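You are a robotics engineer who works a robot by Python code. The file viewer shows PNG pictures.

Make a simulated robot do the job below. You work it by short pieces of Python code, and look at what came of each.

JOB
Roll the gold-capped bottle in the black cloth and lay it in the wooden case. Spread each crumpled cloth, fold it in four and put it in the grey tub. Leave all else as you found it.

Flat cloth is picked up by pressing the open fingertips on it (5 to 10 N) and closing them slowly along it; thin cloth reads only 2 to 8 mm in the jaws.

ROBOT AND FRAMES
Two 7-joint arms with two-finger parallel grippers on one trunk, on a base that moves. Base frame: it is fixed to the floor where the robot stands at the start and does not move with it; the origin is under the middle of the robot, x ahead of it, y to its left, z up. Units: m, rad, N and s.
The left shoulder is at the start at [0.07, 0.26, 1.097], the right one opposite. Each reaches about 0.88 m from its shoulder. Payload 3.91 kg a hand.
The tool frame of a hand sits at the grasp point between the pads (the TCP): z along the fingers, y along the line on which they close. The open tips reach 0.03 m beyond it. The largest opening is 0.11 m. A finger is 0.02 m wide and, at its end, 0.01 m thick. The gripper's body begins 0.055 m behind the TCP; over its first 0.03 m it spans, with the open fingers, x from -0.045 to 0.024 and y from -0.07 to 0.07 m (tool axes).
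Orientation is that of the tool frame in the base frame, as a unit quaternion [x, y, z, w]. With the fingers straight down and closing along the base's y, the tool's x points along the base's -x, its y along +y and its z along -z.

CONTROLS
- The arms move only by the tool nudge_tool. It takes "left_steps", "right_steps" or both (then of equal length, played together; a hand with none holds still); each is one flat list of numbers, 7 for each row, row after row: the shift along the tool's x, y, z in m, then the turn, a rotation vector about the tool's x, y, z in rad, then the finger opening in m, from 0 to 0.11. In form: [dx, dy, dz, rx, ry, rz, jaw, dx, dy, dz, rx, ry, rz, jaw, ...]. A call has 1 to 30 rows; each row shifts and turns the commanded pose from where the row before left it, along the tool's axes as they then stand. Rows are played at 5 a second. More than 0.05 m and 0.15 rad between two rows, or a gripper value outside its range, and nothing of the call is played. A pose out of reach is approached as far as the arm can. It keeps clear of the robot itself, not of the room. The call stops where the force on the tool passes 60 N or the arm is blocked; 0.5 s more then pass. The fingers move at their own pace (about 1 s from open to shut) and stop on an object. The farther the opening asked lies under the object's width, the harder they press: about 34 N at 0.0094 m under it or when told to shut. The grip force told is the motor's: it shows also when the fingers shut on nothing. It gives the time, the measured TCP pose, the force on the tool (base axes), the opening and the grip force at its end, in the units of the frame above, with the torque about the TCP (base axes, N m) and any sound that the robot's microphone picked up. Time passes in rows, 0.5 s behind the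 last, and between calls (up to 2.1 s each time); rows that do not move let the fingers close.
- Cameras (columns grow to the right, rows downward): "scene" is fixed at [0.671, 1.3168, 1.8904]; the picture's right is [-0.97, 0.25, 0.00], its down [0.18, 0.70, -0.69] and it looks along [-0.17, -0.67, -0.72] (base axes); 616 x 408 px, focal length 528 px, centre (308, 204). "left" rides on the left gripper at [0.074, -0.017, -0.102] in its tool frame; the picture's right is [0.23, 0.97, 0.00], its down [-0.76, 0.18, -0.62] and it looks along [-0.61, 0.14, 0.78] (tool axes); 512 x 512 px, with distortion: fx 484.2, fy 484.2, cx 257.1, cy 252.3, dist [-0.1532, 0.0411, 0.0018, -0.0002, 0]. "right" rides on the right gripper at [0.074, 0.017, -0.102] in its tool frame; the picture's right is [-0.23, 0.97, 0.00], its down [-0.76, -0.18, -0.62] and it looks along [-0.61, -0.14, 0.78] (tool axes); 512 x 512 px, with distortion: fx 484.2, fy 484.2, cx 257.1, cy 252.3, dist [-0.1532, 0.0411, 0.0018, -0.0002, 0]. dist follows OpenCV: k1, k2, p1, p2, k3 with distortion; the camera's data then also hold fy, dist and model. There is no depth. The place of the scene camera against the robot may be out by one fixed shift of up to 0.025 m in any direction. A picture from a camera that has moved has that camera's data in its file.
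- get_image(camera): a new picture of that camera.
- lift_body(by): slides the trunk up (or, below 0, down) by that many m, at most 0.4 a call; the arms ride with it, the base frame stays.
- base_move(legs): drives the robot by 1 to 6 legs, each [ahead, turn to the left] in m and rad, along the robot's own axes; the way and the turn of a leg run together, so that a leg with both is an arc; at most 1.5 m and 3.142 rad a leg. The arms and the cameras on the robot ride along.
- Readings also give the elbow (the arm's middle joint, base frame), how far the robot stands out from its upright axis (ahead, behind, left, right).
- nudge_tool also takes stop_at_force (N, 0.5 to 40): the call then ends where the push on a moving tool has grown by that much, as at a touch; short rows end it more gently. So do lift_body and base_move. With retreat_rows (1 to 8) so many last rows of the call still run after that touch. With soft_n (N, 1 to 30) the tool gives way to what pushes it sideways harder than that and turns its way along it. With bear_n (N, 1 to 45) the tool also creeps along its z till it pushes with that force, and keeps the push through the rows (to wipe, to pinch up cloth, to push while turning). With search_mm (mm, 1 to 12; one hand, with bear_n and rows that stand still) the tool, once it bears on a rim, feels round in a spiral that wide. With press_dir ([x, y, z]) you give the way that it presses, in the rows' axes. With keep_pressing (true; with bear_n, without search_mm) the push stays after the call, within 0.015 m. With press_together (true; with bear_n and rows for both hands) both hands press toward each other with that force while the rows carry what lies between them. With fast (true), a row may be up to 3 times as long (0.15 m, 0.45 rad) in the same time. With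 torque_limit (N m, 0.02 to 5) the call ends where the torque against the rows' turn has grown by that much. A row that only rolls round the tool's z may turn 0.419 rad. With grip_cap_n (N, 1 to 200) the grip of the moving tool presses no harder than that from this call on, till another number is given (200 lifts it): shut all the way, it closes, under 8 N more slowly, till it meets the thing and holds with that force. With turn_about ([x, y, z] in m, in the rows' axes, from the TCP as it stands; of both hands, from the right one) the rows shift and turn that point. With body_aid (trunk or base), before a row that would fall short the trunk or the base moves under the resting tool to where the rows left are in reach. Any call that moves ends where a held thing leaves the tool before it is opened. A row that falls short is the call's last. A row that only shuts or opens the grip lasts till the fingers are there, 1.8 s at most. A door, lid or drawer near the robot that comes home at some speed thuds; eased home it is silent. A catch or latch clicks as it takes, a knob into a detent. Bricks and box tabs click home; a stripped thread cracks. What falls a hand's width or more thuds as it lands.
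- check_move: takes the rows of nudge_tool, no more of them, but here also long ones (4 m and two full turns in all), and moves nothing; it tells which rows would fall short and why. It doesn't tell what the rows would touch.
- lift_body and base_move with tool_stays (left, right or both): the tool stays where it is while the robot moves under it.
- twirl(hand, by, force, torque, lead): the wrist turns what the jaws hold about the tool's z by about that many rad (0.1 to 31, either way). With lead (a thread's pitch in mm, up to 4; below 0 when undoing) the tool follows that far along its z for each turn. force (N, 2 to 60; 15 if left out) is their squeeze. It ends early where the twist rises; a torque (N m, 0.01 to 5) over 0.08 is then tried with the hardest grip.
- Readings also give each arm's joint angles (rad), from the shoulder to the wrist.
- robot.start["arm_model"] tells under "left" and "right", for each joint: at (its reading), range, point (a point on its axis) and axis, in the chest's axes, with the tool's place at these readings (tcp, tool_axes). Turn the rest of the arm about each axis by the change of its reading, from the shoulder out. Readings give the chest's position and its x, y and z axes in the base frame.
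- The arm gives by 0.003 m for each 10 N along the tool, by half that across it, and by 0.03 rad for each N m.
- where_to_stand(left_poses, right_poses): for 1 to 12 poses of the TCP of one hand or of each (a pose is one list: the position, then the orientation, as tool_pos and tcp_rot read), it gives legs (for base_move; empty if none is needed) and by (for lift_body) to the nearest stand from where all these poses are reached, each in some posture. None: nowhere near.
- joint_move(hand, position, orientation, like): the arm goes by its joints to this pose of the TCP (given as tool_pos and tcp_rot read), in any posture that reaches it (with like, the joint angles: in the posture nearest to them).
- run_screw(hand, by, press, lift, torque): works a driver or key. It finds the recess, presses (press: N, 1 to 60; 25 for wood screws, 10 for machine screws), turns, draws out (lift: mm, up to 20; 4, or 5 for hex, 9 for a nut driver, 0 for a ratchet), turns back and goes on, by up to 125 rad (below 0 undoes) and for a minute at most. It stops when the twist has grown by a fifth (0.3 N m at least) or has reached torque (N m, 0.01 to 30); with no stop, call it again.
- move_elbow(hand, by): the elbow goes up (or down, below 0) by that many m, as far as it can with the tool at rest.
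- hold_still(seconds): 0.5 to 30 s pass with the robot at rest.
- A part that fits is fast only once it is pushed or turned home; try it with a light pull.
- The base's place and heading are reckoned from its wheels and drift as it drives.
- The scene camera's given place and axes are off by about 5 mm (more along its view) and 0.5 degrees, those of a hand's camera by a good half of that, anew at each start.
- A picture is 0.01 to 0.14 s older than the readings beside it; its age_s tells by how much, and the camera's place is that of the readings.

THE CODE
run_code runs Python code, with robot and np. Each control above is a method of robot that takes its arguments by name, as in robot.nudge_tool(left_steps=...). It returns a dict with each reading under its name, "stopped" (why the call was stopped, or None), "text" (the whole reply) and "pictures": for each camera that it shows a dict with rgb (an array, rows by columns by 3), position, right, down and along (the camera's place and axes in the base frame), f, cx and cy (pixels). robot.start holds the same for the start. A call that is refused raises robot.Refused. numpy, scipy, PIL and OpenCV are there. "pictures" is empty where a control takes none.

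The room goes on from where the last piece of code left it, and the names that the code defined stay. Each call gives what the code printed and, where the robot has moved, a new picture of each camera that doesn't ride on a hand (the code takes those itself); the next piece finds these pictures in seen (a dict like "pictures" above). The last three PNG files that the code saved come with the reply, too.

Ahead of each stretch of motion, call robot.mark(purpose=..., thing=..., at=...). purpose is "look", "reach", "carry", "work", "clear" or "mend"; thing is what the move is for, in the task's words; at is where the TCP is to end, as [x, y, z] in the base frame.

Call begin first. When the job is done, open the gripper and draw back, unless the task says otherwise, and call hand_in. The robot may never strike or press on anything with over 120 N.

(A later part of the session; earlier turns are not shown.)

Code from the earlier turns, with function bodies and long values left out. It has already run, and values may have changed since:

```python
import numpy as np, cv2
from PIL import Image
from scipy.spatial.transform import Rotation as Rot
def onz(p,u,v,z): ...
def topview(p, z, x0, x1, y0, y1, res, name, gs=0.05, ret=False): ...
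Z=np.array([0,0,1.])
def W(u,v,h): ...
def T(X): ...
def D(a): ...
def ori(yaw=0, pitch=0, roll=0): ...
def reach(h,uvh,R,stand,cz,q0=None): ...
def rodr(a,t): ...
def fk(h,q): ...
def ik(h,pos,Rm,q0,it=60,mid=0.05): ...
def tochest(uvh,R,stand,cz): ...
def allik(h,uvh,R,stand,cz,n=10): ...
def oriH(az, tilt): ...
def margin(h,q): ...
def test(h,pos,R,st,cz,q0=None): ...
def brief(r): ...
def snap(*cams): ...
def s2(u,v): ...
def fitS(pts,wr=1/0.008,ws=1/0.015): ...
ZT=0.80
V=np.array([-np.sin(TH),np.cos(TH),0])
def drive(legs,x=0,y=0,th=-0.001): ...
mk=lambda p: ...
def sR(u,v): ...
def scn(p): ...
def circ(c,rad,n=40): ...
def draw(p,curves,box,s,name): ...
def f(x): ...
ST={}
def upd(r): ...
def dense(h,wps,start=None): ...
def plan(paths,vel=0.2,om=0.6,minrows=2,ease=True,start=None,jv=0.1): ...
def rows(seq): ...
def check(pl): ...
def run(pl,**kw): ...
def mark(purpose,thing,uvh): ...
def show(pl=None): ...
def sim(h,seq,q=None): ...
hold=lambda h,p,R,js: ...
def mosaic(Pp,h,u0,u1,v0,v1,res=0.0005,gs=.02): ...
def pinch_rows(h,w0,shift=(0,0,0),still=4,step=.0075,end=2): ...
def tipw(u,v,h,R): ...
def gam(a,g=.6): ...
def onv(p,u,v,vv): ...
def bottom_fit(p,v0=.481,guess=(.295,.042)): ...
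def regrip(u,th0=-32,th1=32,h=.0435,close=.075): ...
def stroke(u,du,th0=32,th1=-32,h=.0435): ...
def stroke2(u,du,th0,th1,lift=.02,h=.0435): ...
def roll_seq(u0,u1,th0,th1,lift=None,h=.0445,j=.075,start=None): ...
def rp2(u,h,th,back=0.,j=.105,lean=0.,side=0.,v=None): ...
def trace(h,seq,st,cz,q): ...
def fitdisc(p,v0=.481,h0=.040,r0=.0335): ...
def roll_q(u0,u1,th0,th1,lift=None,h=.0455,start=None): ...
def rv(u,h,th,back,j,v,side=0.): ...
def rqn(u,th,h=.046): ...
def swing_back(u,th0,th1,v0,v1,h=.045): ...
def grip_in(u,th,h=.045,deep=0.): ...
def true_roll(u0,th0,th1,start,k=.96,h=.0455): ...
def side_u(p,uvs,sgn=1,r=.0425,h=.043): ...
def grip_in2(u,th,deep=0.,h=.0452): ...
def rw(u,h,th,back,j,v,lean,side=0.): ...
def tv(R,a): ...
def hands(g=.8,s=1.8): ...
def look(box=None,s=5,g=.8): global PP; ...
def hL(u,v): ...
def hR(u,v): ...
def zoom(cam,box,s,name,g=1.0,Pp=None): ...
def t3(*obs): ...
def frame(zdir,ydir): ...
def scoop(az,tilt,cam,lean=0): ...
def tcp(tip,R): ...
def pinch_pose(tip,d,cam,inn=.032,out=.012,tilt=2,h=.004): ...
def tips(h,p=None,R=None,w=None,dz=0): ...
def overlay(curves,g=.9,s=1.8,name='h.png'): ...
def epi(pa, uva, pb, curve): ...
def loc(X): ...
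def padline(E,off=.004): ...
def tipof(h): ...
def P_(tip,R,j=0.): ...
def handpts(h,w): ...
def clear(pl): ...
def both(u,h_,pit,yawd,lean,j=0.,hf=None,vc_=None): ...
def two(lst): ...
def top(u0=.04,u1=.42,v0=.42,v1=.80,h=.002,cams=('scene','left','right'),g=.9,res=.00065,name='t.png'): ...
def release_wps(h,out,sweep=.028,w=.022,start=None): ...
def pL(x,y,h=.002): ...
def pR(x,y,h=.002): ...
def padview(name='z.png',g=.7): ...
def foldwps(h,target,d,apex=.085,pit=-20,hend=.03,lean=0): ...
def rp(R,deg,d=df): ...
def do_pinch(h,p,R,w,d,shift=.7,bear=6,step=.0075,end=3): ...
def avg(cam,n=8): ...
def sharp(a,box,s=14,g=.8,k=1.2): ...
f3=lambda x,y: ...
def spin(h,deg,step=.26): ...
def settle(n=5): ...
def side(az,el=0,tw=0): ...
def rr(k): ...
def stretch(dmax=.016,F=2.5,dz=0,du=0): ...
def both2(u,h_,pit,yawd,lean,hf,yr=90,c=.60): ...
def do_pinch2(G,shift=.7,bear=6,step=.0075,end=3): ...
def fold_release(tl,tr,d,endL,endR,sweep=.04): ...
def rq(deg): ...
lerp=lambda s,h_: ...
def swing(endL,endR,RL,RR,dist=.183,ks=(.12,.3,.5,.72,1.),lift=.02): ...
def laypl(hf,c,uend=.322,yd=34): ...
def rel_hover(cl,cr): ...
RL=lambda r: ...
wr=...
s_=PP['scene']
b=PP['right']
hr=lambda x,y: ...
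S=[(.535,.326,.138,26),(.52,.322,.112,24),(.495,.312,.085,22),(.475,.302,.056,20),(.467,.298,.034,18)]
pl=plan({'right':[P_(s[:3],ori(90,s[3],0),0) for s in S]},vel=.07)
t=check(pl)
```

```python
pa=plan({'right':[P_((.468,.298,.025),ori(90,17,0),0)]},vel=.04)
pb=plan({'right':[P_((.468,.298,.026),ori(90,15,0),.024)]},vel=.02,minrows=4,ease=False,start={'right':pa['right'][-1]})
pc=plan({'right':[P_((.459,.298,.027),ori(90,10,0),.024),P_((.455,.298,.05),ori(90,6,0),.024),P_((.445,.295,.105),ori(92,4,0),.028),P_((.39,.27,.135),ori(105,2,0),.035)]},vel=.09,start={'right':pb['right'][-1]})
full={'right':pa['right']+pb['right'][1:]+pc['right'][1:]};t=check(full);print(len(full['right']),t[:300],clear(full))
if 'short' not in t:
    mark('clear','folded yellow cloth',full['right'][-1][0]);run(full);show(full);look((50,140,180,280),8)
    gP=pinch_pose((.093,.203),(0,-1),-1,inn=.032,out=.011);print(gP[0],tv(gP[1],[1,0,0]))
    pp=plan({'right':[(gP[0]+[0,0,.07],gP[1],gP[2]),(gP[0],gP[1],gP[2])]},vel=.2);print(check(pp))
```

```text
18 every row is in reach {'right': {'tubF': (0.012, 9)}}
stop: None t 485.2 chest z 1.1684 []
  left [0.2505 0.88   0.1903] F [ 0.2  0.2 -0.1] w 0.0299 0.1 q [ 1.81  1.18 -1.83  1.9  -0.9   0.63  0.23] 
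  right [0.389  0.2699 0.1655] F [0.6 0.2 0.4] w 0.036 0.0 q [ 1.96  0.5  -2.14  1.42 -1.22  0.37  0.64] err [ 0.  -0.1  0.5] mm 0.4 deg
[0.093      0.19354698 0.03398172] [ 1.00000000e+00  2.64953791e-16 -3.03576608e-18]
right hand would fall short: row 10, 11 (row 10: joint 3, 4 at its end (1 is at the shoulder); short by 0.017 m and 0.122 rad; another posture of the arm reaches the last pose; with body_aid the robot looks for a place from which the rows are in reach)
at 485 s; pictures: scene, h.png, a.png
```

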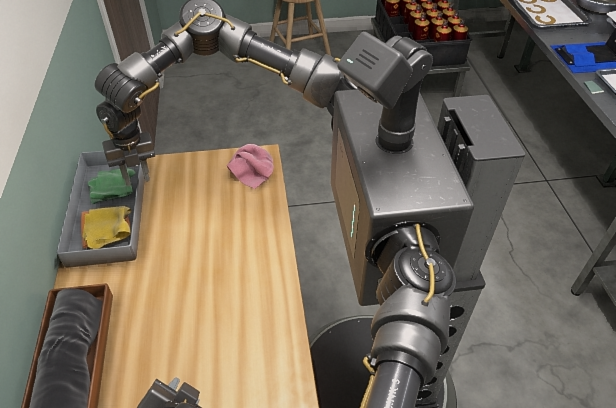

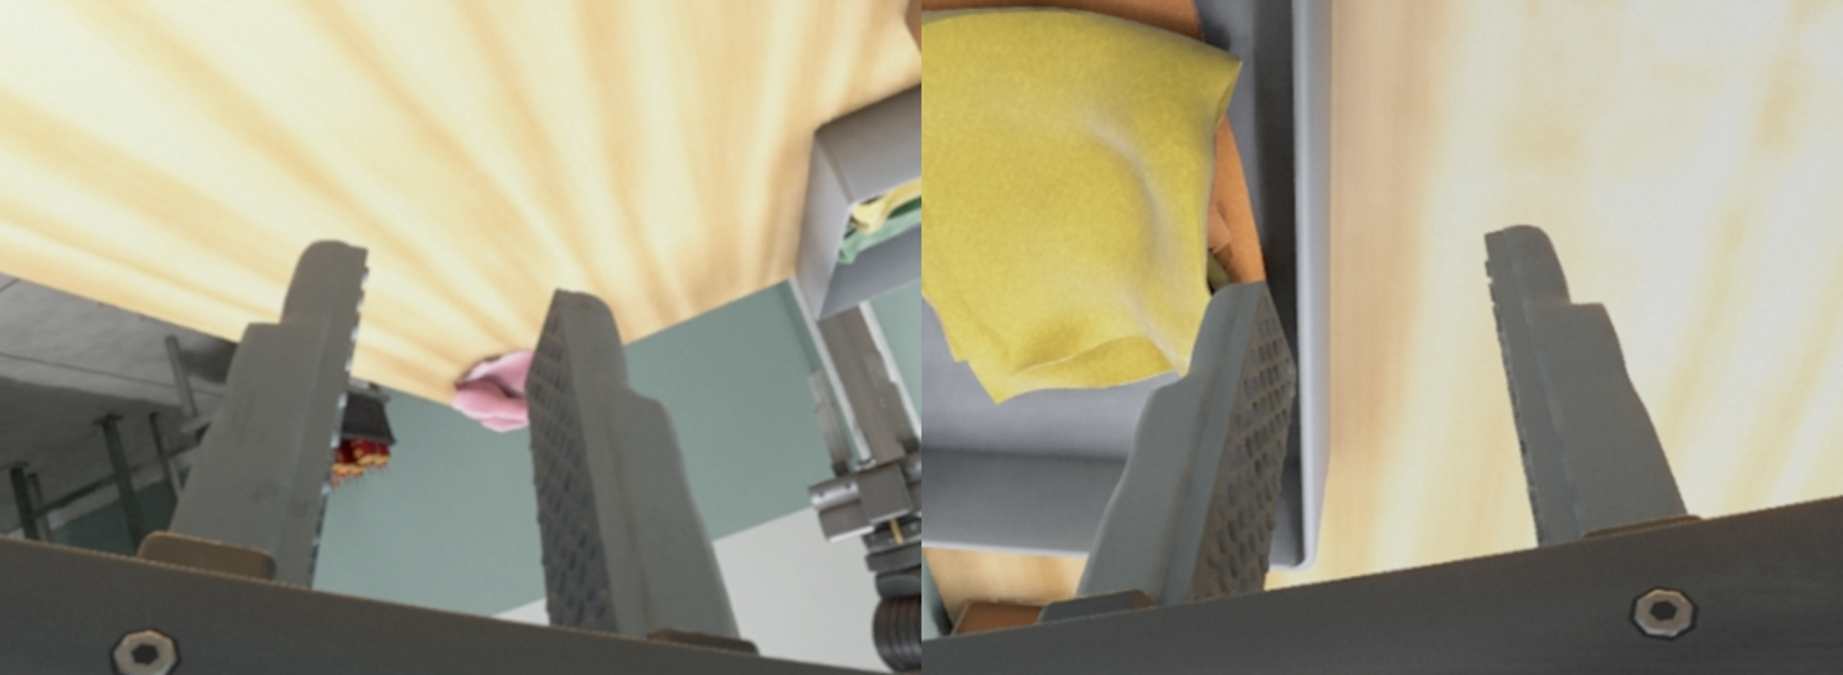

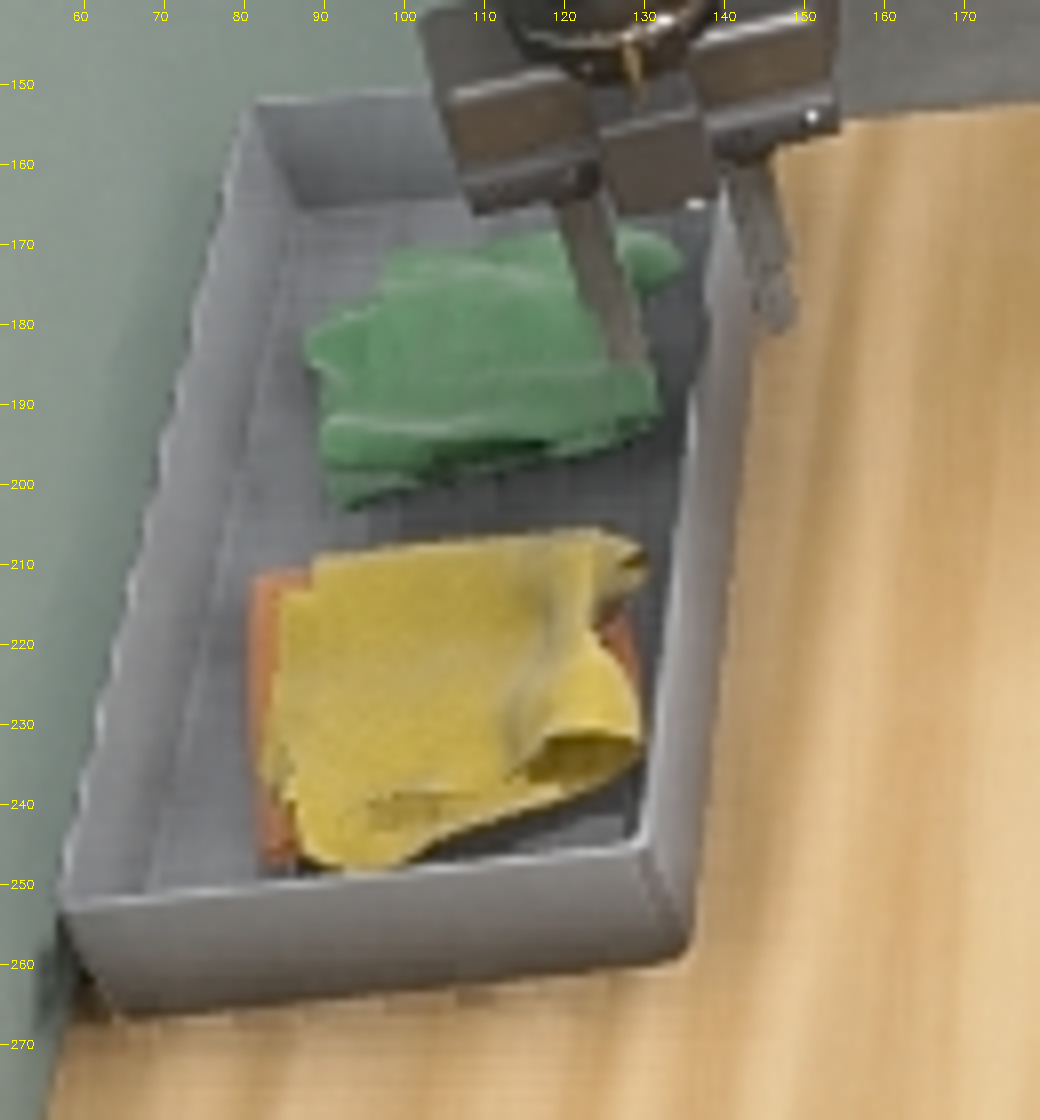

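```python
for pit in(0,-4,-7,-10):
    R=Rot.from_rotvec(-V*np.radians(pit))*gP[1];tp=gP[0]+tv(gP[1],[0,0,.03]);pz=tcp(tp,R)
    pp=plan({'right':[(pz+[.05,.005,.075],R,gP[2]),(pz+[.008,0,.035],R,gP[2]),(pz,R,gP[2]),(pz+[0,-.015,-.003],R,0),(pz+[.015,-.01,.05],R,0),(pz+[.09,.04,.15],R,0)]},vel=.2);print(pit,len(pp['right']),check(pp)[:260])
s_=avg('scene',8);Image.fromarray(sharp(s_['rgb'],(220,135,282,195),16,1.,1.)).save('a.png')
print([T(onz(s_,*p,ZT+.003)).round(4) for p in[(253.5,188),(268,177),(240,181)]])
```

```text
0 23 every row is in reach
-4 23 every row is in reach
-7 23 every row is in reach
-10 23 every row is in reach
[array([0.0926, 0.2022, 0.003 ]), array([0.0471, 0.1621, 0.003 ]), array([0.1299, 0.1682, 0.003 ])]
at 485 s; pictures: scene, a.png
```

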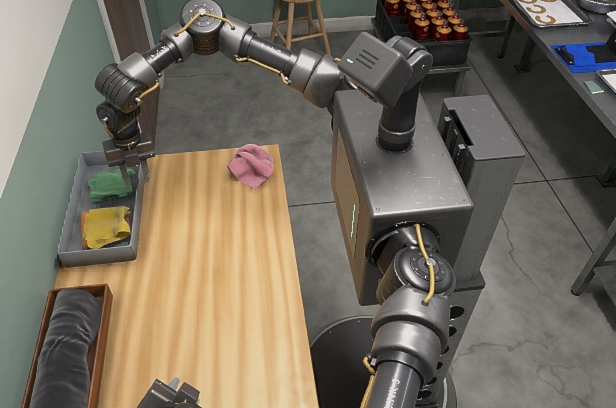

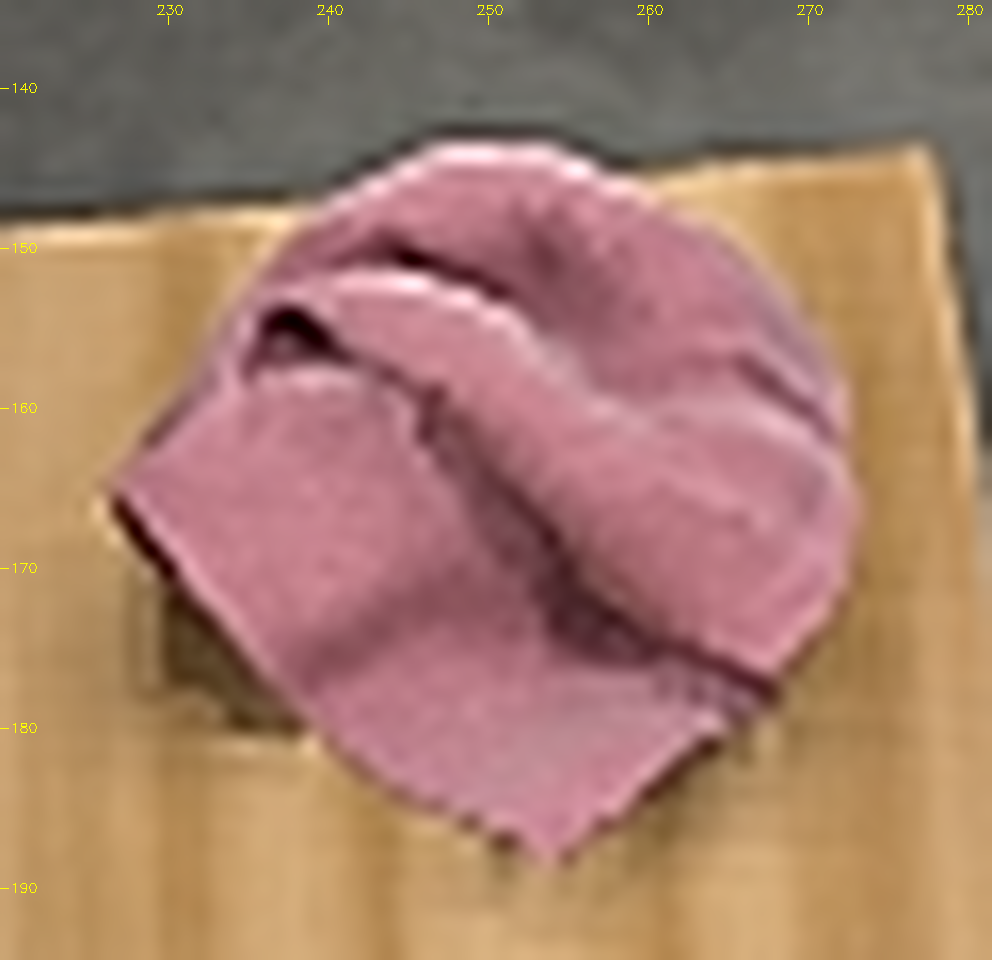

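```python
def lean_pose(g,pit):
    R=Rot.from_rotvec(-V*np.radians(pit))*g[1];return (tcp(g[0]+tv(g[1],[0,0,.03]),R),R,g[2],g[3])
gP=lean_pose(pinch_pose((.0926,.2022),(0,-1),-1,inn=.031,out=.011),-2)
pl=plan({'right':[(np.array([.25,.225,.135]),ori(150,0,0),.04),(gP[0]+[.03,.005,.058],gP[1],gP[2])]},vel=.18);t=check(pl);print(len(pl['right']),t[:300],clear(pl))
if 'short' not in t:
    mark('reach','pink cloth corner',gP[0]);run(pl);show(pl);look();overlay(tips('right',gP[0],gP[1],gP[2]),g=1.1)
```

```text
13 every row is in reach {'right': {}}
stop: None t 488.0 chest z 1.168 []
  left [0.2505 0.8797 0.1905] F [0.3 0.2 0. ] w 0.0299 0.1 q [ 1.81  1.18 -1.83  1.9  -0.9   0.63  0.23] 
  right [0.1232 0.1983 0.0924] F [0.4 0.4 0.5] w 0.042 0.0 q [ 2.03  0.99 -2.29  2.43 -1.22 -0.04 -0.24] err [-0.5  0.   0.4] mm 0.4 deg
at 488 s; pictures: scene, h.png
```

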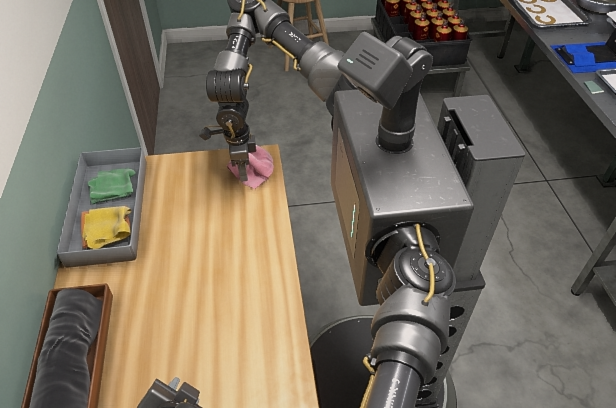

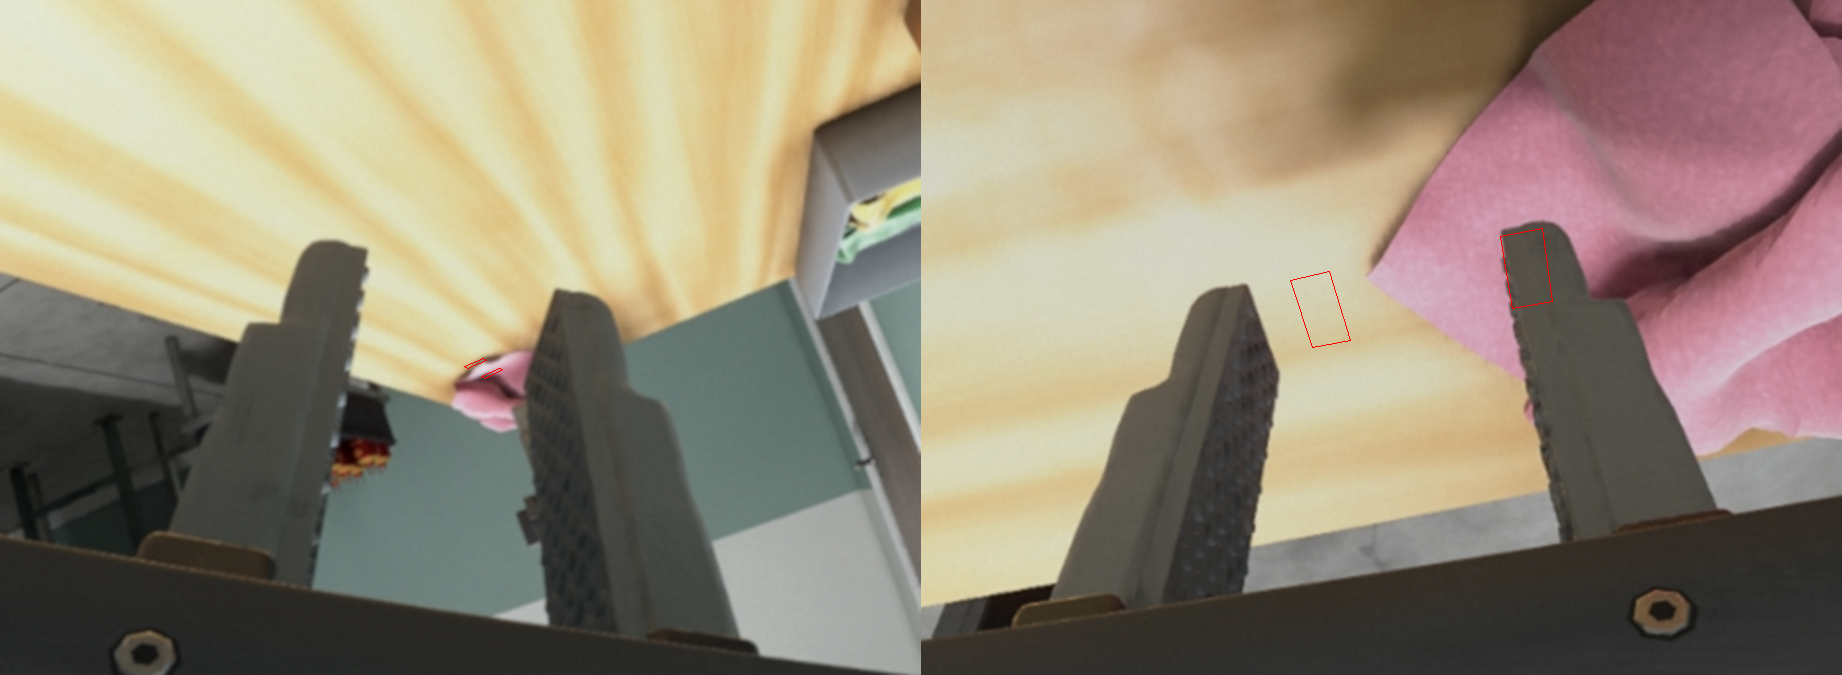

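```python
c=pR(1369,275);print(c,pR(1520,378),pR(1450,150))
gP=lean_pose(pinch_pose(c[:2],(0,-1),-1,inn=.031,out=.011),-2)
p,R,w,d=gP
pl=plan({'right':[(p+[.006,0,.025],R,w),(p+[0,0,.001],R,w)]},vel=.1);t=check(pl);print(t[:200])
if 'short' not in t:
    run(pl)
    seq=pinch_rows('right',w,d*w/2*.7,still=3,step=.0075,end=3)
    run({'right':seq},bear_n=6);show({'right':seq})
    if ST['r']['right_grasp_force']<12:
        sq={'right':[(ST['right']['p']+[0,0,z],ST['right']['R'],0.) for z in(0,.0006,.0012,.0012,.0012)]};run(sq);show()
    look()
```

```text
[0.09873763 0.20433457 0.002     ] [0.05847738 0.17203947 0.002     ] [0.12546118 0.1791478  0.002     ]
every row is in reach
stop: None t 492.1 chest z 1.1682 []
  left [0.2502 0.8803 0.1904] F [ 0.5  0.2 -0.1] w 0.0299 0.1 q [ 1.81  1.18 -1.83  1.9  -0.9   0.63  0.23] 
  right [0.0994 0.1816 0.0318] F [0.5 1.8 6.1] w 0.0025 21.9 q [ 1.81  1.08 -2.26  2.4  -1.19 -0.25 -0.32] err [-0.2  1.  -2.5] mm 0.2 deg
at 492 s; pictures: scene, h.png
```

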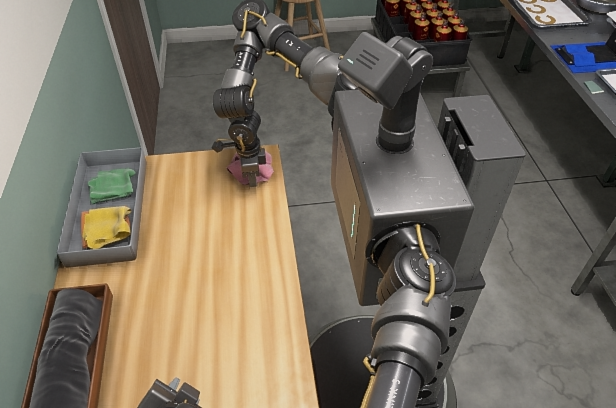

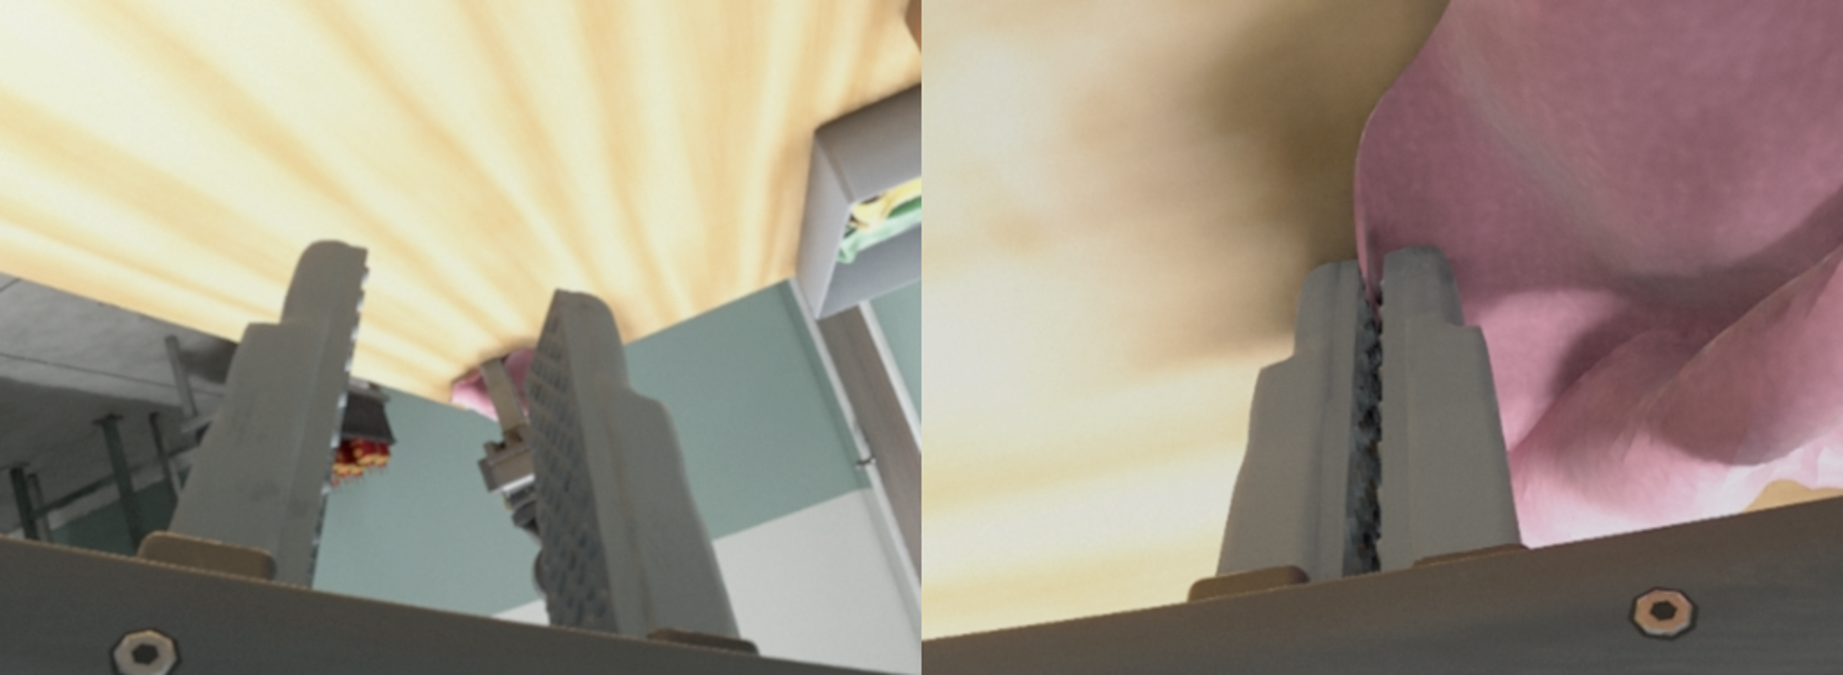

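```python
t0=tipof('right');R0r=ST['right']['R']
wr=[P_(t0+[.014,.003,.045],R0r),P_((.175,.225,.165),ori(150,0,5)),P_((.235,.35,.305),ori(95,0,15)),P_((.28,.47,.36),ori(45,0,20))]
pl0=ST['left']['p'];Rl0=ST['left']['R']
wl=[(pl0,Rl0,.03),(np.array([.25,.855,.19]),ori(-120,0,-48),.04),(np.array([.255,.78,.19]),ori(-100,0,-55),.06),(np.array([.26,.735,.19]),ori(-90,0,-58),.07)]
pl=plan({'right':wr,'left':wl},vel=.16,om=.6);t=check(pl);print(len(pl['right']),t[:600],clear(pl))
if 'short' not in t:
    mark('work','pink cloth (lift by a corner to spread it)',pl['right'][-1][0]);run(pl);show(pl);settle(9)
    a=avg('left',4);s_=avg('scene',6);b=avg('right',3)
    Image.fromarray(sharp(a['rgb'],(130,20,350,350),4,.9,.8)).save('a.png')
    Image.fromarray(sharp(s_['rgb'],(130,155,215,275),10,.9,1.)).save('b.png')
```

```text
24 every row is in reach {'right': {}, 'left': {}}
stop: None t 497.2 chest z 1.1671 []
  left [0.2608 0.7346 0.1901] F [0.4 0.1 0. ] w 0.0686 0.0 q [ 1.57  0.99 -1.69  2.   -0.55  0.45  1.2 ] err [ 0.8 -0.4  0.1] mm 0.3 deg
  right [0.282  0.4591 0.3859] F [ 0.7  0.  -0.4] w 0.0025 21.7 q [ 2.25  0.44 -1.74  1.69 -1.23  0.72  2.22] err [ 2.  -0.6 -2.3] mm 0.3 deg
changed px 6203
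changed px 80737
changed px 156216
changed px 132669
changed px 166835
changed px 168558
changed px 0
at 499 s; pictures: scene, h.png, a.png, b.png
```

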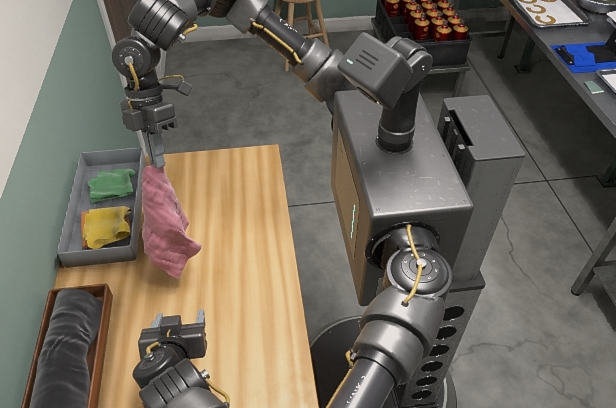

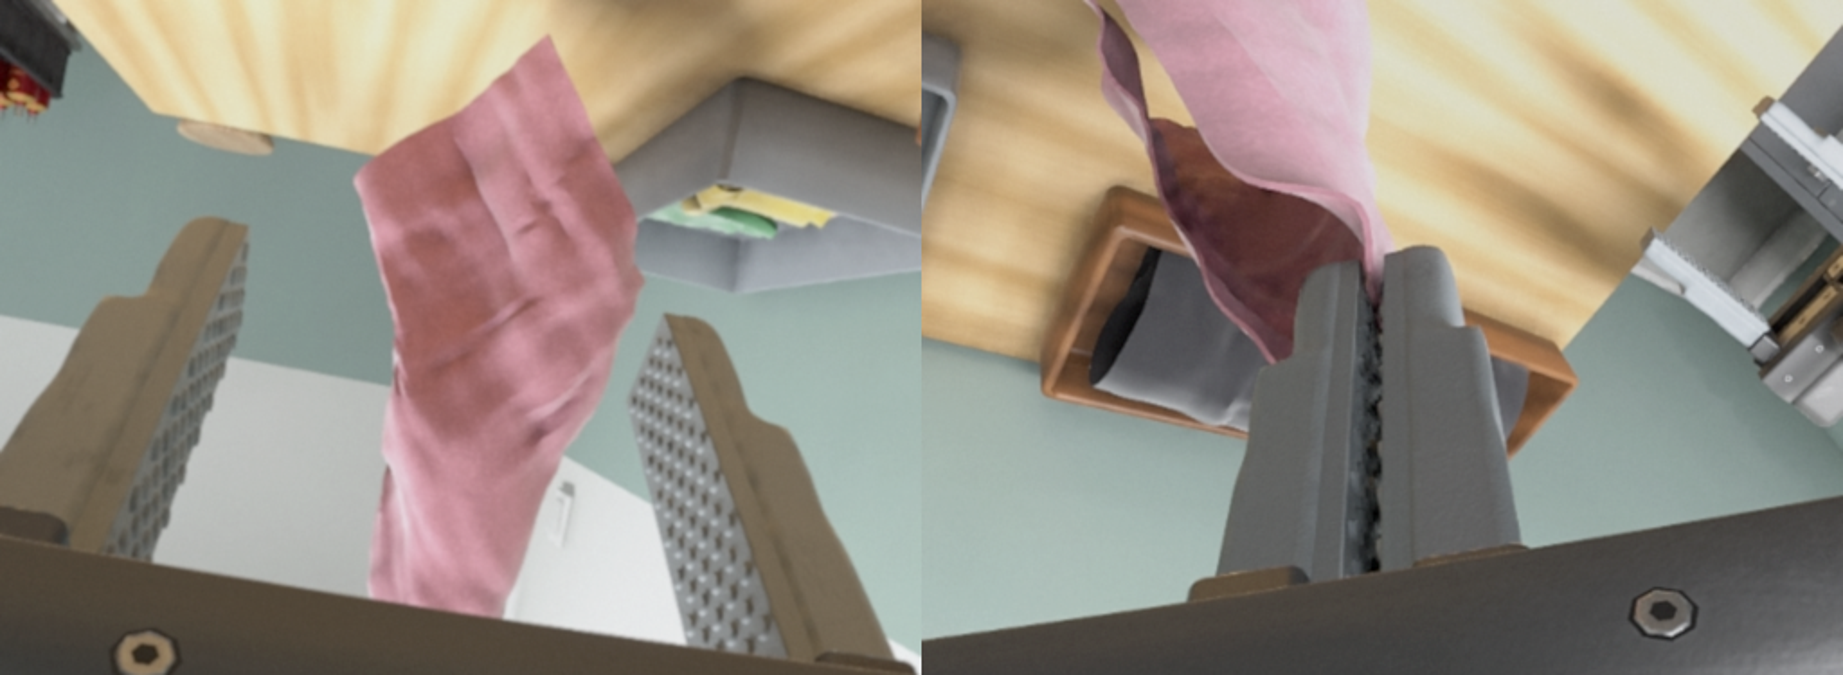

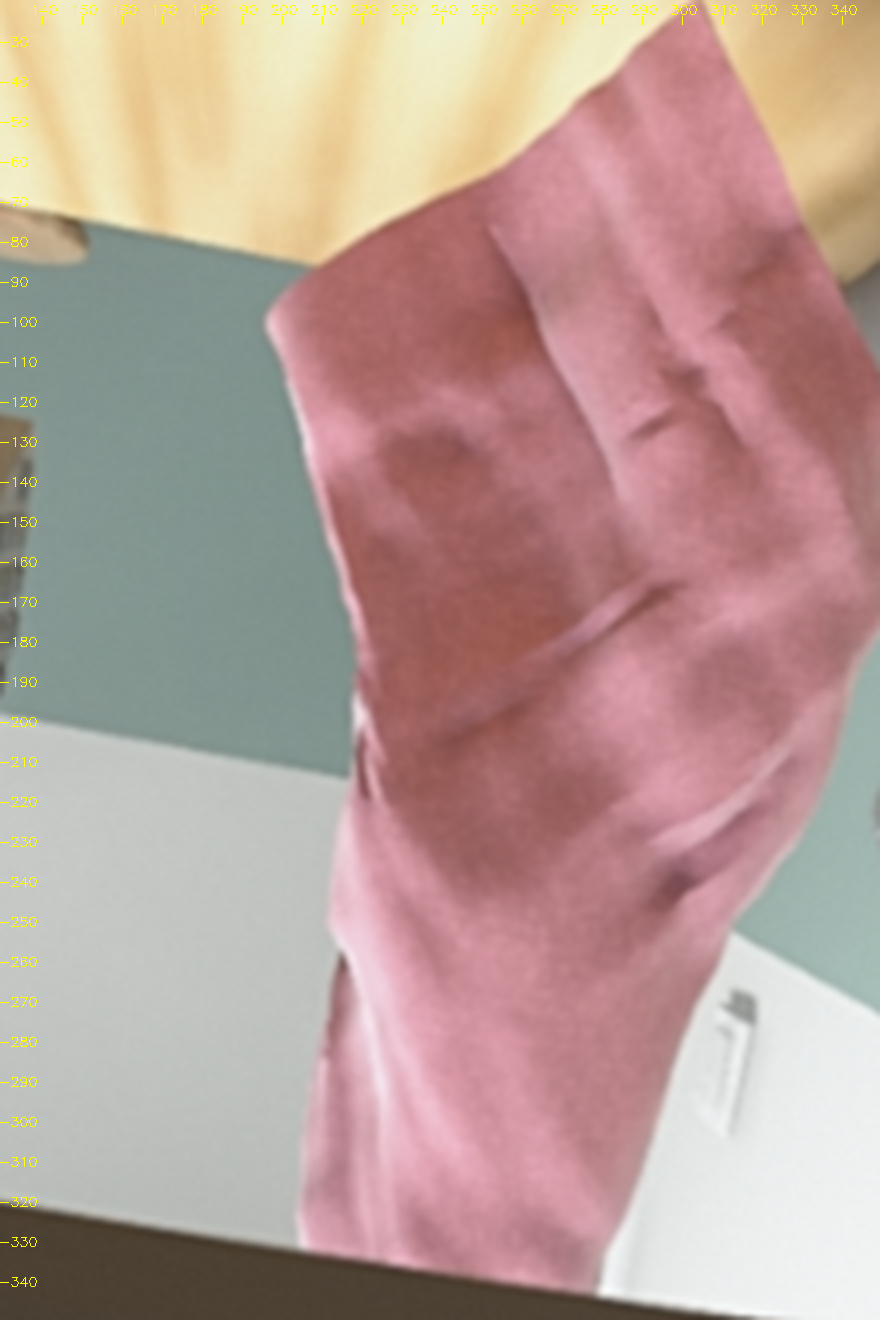

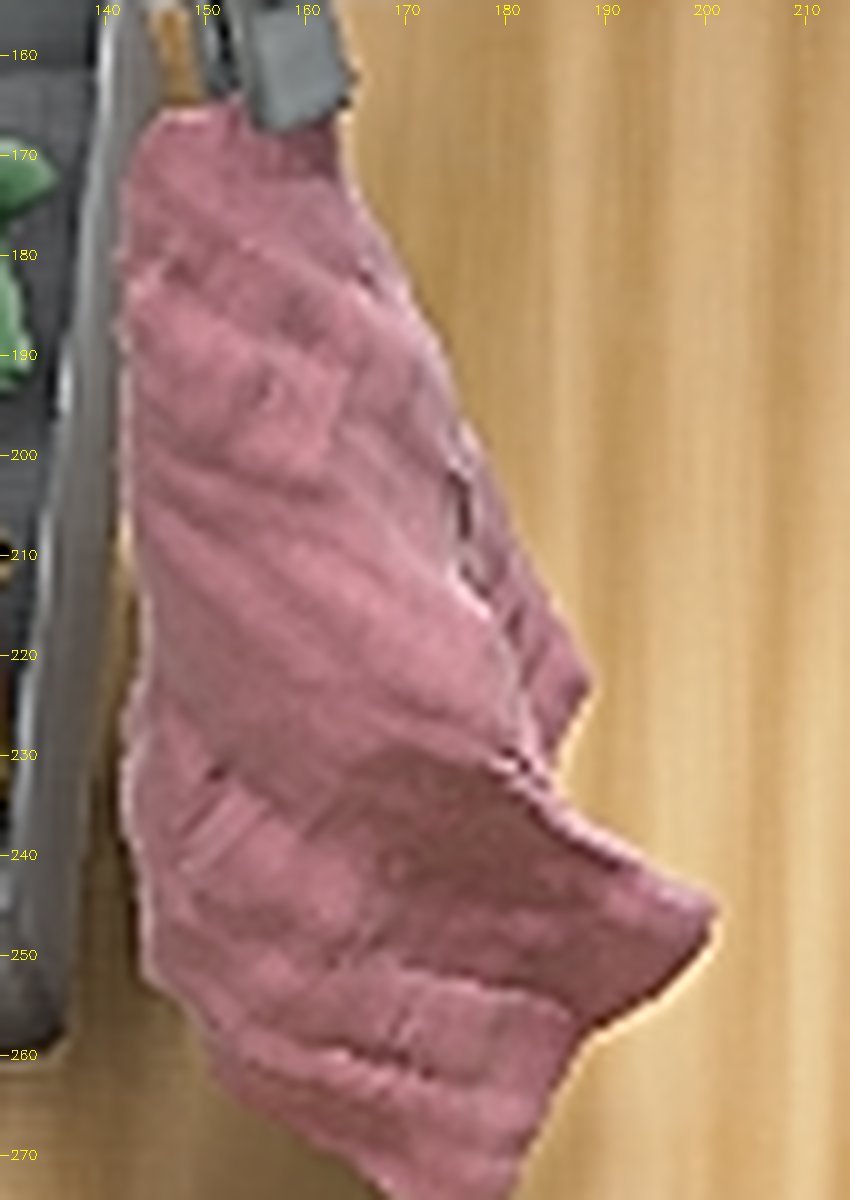

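```python
sq=spin('right',155,step=.22);t=check(sq);print(t[:200])
if 'short' not in t:
    run(sq);show(sq);settle(12)
    a=avg('left',4);s_=avg('scene',6);b=avg('right',3)
    Image.fromarray(sharp(a['rgb'],(130,10,370,350),4,.9,.8)).save('a.png')
    Image.fromarray(sharp(s_['rgb'],(130,155,215,285),10,.9,1.)).save('b.png')
```

```text
every row is in reach
stop: None t 502.7 chest z 1.169 []
  left [0.2608 0.7349 0.1899] F [ 0.6 -0.1  0. ] w 0.0686 0.0 q [ 1.57  0.99 -1.69  2.   -0.55  0.45  1.2 ] 
  right [0.2819 0.4588 0.3855] F [ 0.3  0.  -0.1] w 0.0025 21.6 q [ 2.46  0.4  -2.12  1.75 -0.8   0.83 -0.33] err [-0.1 -0.3 -0.4] mm 0.2 deg
changed px 10081
changed px 21545
changed px 13726
changed px 35780
changed px 3220
changed px 0
at 506 s; pictures: scene, h.png, a.png, b.png
```

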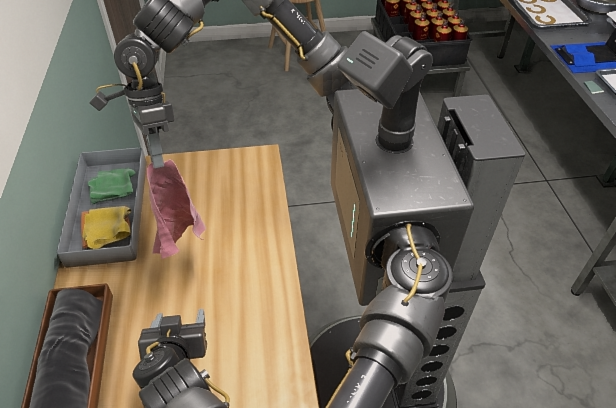

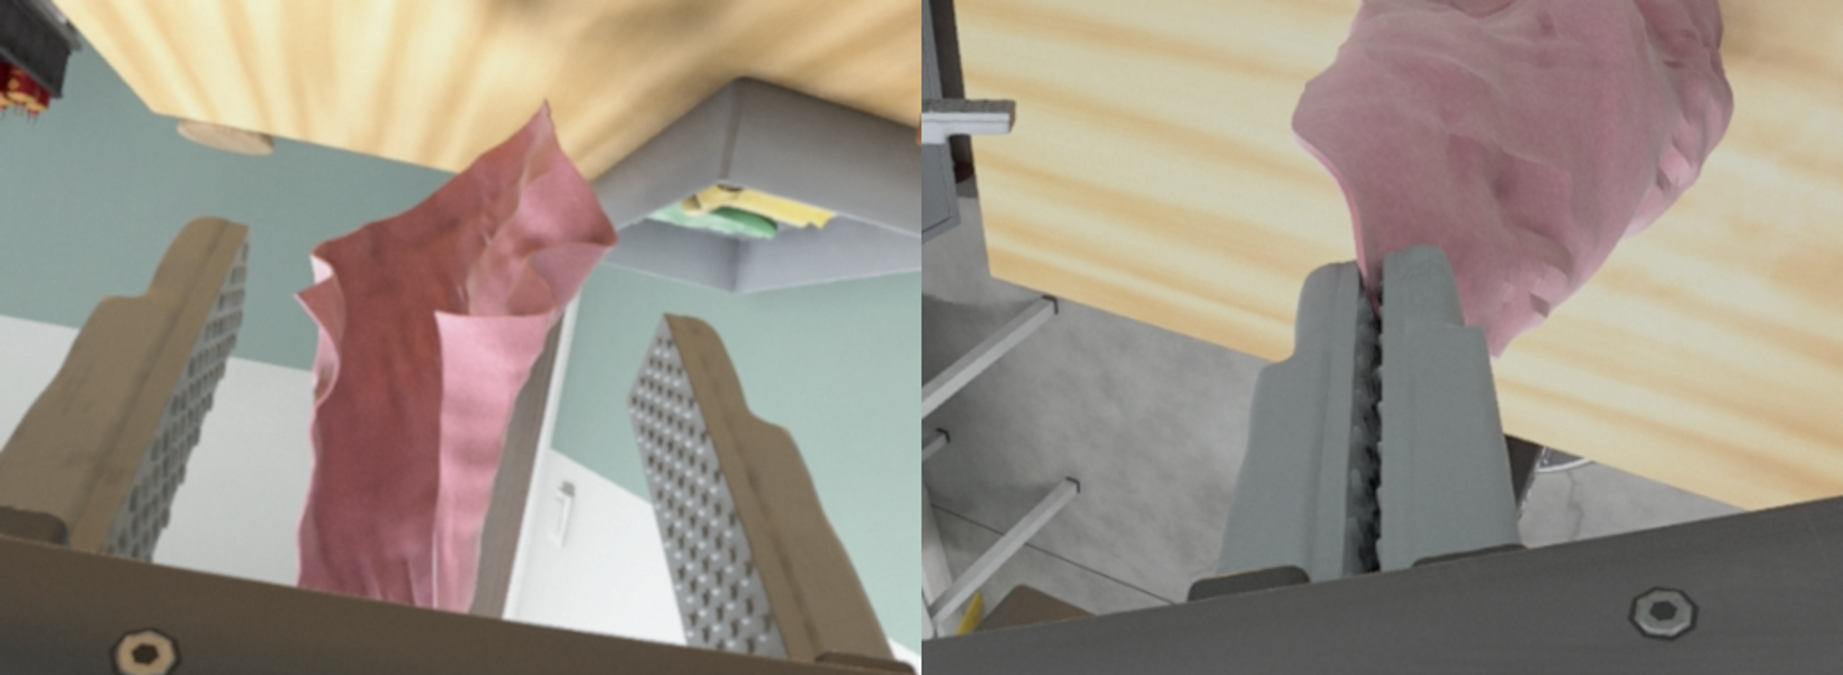

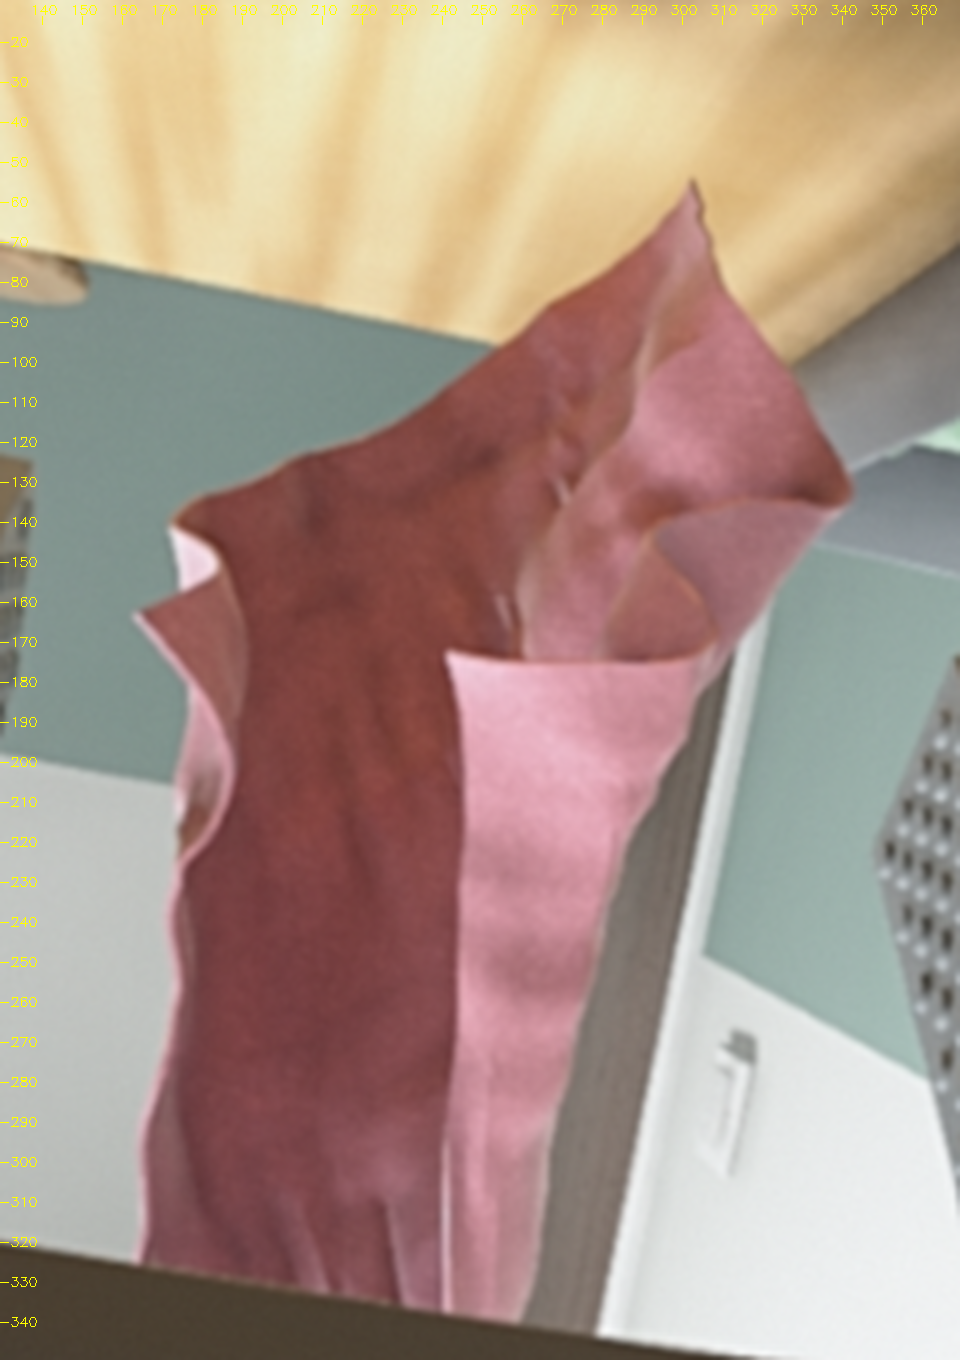

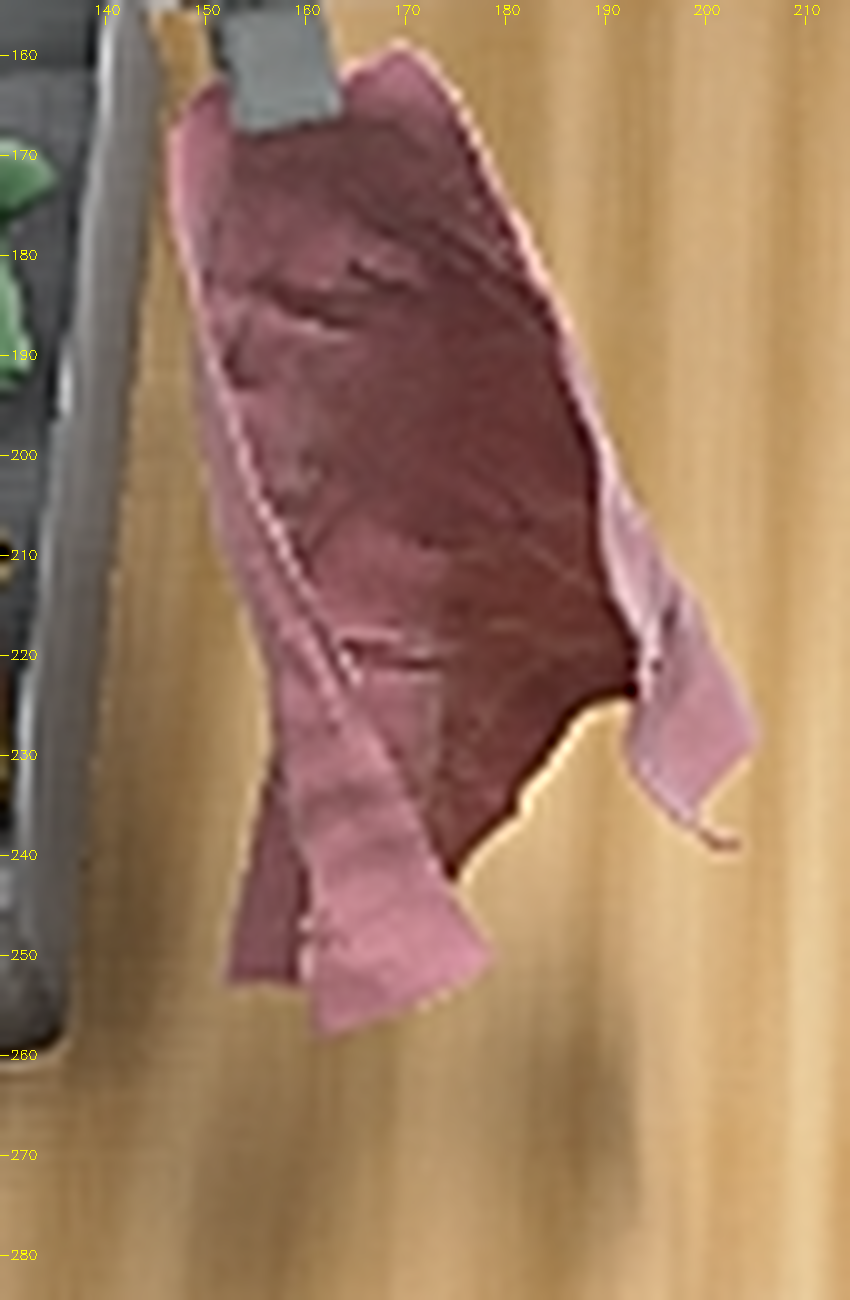

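```python
print('A',t3((a,163,163),(s_,203.3,239)))
print('A bottom kink',t3((a,184,151),(s_,193.5,233)),t3((a,172,141),(s_,205,229)))
eA=[(203.3,239),(198,237),(193.5,233),(192.3,229),(193.5,222),(191,213),(189.5,203),(187,190)]
for p in[(175,177),(184,190),(188,203),(184,215),(175,225),(172,240),(174,258),(168,285)]: print(p,epi(a,p,s_,eA))
print('B',t3((a,241,172),(s_,178.7,250.5)),t3((a,305,173),(s_,161,258)))
eB=[(178.7,250.5),(174,242),(169,232),(163,220),(157,207)]
for p in[(245,195),(244,230),(243,270)]: print(p,epi(a,p,s_,eB))
print(tipof('right'), t3((a,302.5,54),(s_,166,262)))
```

```text
A (array([0.2156, 0.512 , 0.1656]), array([0.2, 0.2]))
A bottom kink (array([0.2332, 0.4824, 0.1535]), array([6.4, 6.4])) (array([0.2149, 0.4643, 0.1447]), array([0.3, 0.3]))
(175, 177) (array([0.2255, 0.512 , 0.1737]), 0.1)
(184, 190) (array([0.2333, 0.5078, 0.1816]), 0.0)
(188, 203) (array([0.2369, 0.4672, 0.1913]), 0.0)
(184, 215) (array([0.2357, 0.4747, 0.201 ]), 0.0)
(175, 225) (array([0.232 , 0.5241, 0.2064]), 0.0)
(172, 240) (array([0.2316, 0.518 , 0.2176]), 0.0)
(174, 258) (array([0.2342, 0.4826, 0.235 ]), 0.0)
(168, 285) (array([0.2331, 0.4821, 0.257 ]), 0.0)
B (array([0.2697, 0.5354, 0.1626]), array([0.5, 0.5])) (array([0.3098, 0.5455, 0.1553]), array([0.2, 0.2]))
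(245, 195) (array([0.2754, 0.5289, 0.177 ]), 0.0)
(244, 230) (array([0.2794, 0.5273, 0.2009]), 0.0)
(243, 270) (array([0.2844, 0.5238, 0.229 ]), 0.0)
[0.28171272 0.46903345 0.35729645] (array([0.3108, 0.483 , 0.0597]), array([8.2, 8.2]))
at 506 s; pictures: none, as the robot has not moved
```

```python
CA=np.array([.2156,.512,.1656])
for az,tw in((-85,0),(-75,0),(-75,-15),(-65,-15),(-55,-15)):
    Rs=side(az,-3,tw);fz=tv(Rs,[0,0,1]);tipG=np.array([.229,.488,.176])
    pl2=plan({'left':[P_(tipG-fz*.065,Rs,.038),P_(tipG,Rs,.038)]},vel=.14,om=.6);print(az,tw,tv(Rs,[0,1,0]).round(2),len(pl2['left']),check(pl2)[:200],clear(pl2))
```

```text
-85 0 [ 1.    0.09 -0.  ] 10 every row is in reach {'left': {}}
-75 0 [ 0.97  0.26 -0.  ] 11 every row is in reach {'left': {}}
-75 -15 [ 0.94  0.24 -0.26] 11 every row is in reach {'left': {}}
-65 -15 [ 0.88  0.4  -0.26] 12 every row is in reach {'left': {}}
-55 -15 [ 0.8   0.54 -0.26] 13 every row is in reach {'left': {}}
at 506 s; pictures: scene
```

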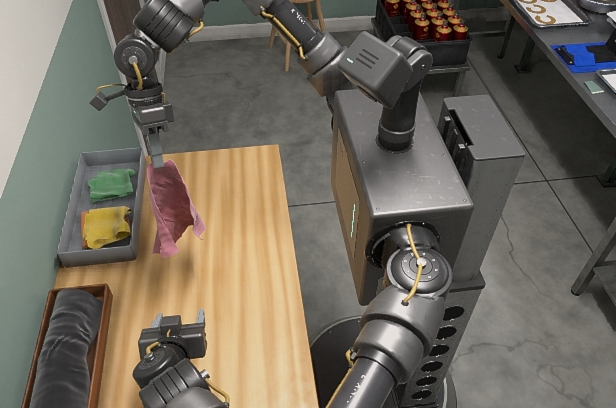

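```python
a1=a
Rs=side(-70,-3,-8);fz=tv(Rs,[0,0,1]);tipG=np.array([.23,.488,.176])
pl=plan({'left':[P_(tipG-fz*.065,Rs,.036)]},vel=.14,om=.6)
mark('reach','pink cloth second corner',tcp(tipG,Rs));run(pl);show(pl);settle(6)
a=avg('left',3);s_=avg('scene',6)
Image.fromarray(sharp(a['rgb'],(170,0,350,240),5,.9,.8)).save('a.png')
Image.fromarray(sharp(s_['rgb'],(165,190,240,275),11,.9,1.)).save('b.png')
overlay(tips('left',tcp(tipG,Rs),Rs,.036)+[np.array([W(*CA),W(*CA)+Z*.01])])
```

```text
stop: None t 508.0 chest z 1.1691 []
  left [0.198  0.577  0.1717] F [ 0.5  0.1 -0.1] w 0.0374 0.1 q [ 0.9   0.74 -1.6   2.25  0.28 -0.18  1.  ] err [ 0.5 -0.1  0.7] mm 0.4 deg
  right [0.2823 0.4592 0.3857] F [ 0.3  0.1 -0.2] w 0.0025 22.0 q [ 2.46  0.39 -2.12  1.74 -0.8   0.83 -0.33] 
changed px 2000
changed px 0
at 508 s; pictures: scene, a.png, b.png, h.png
```

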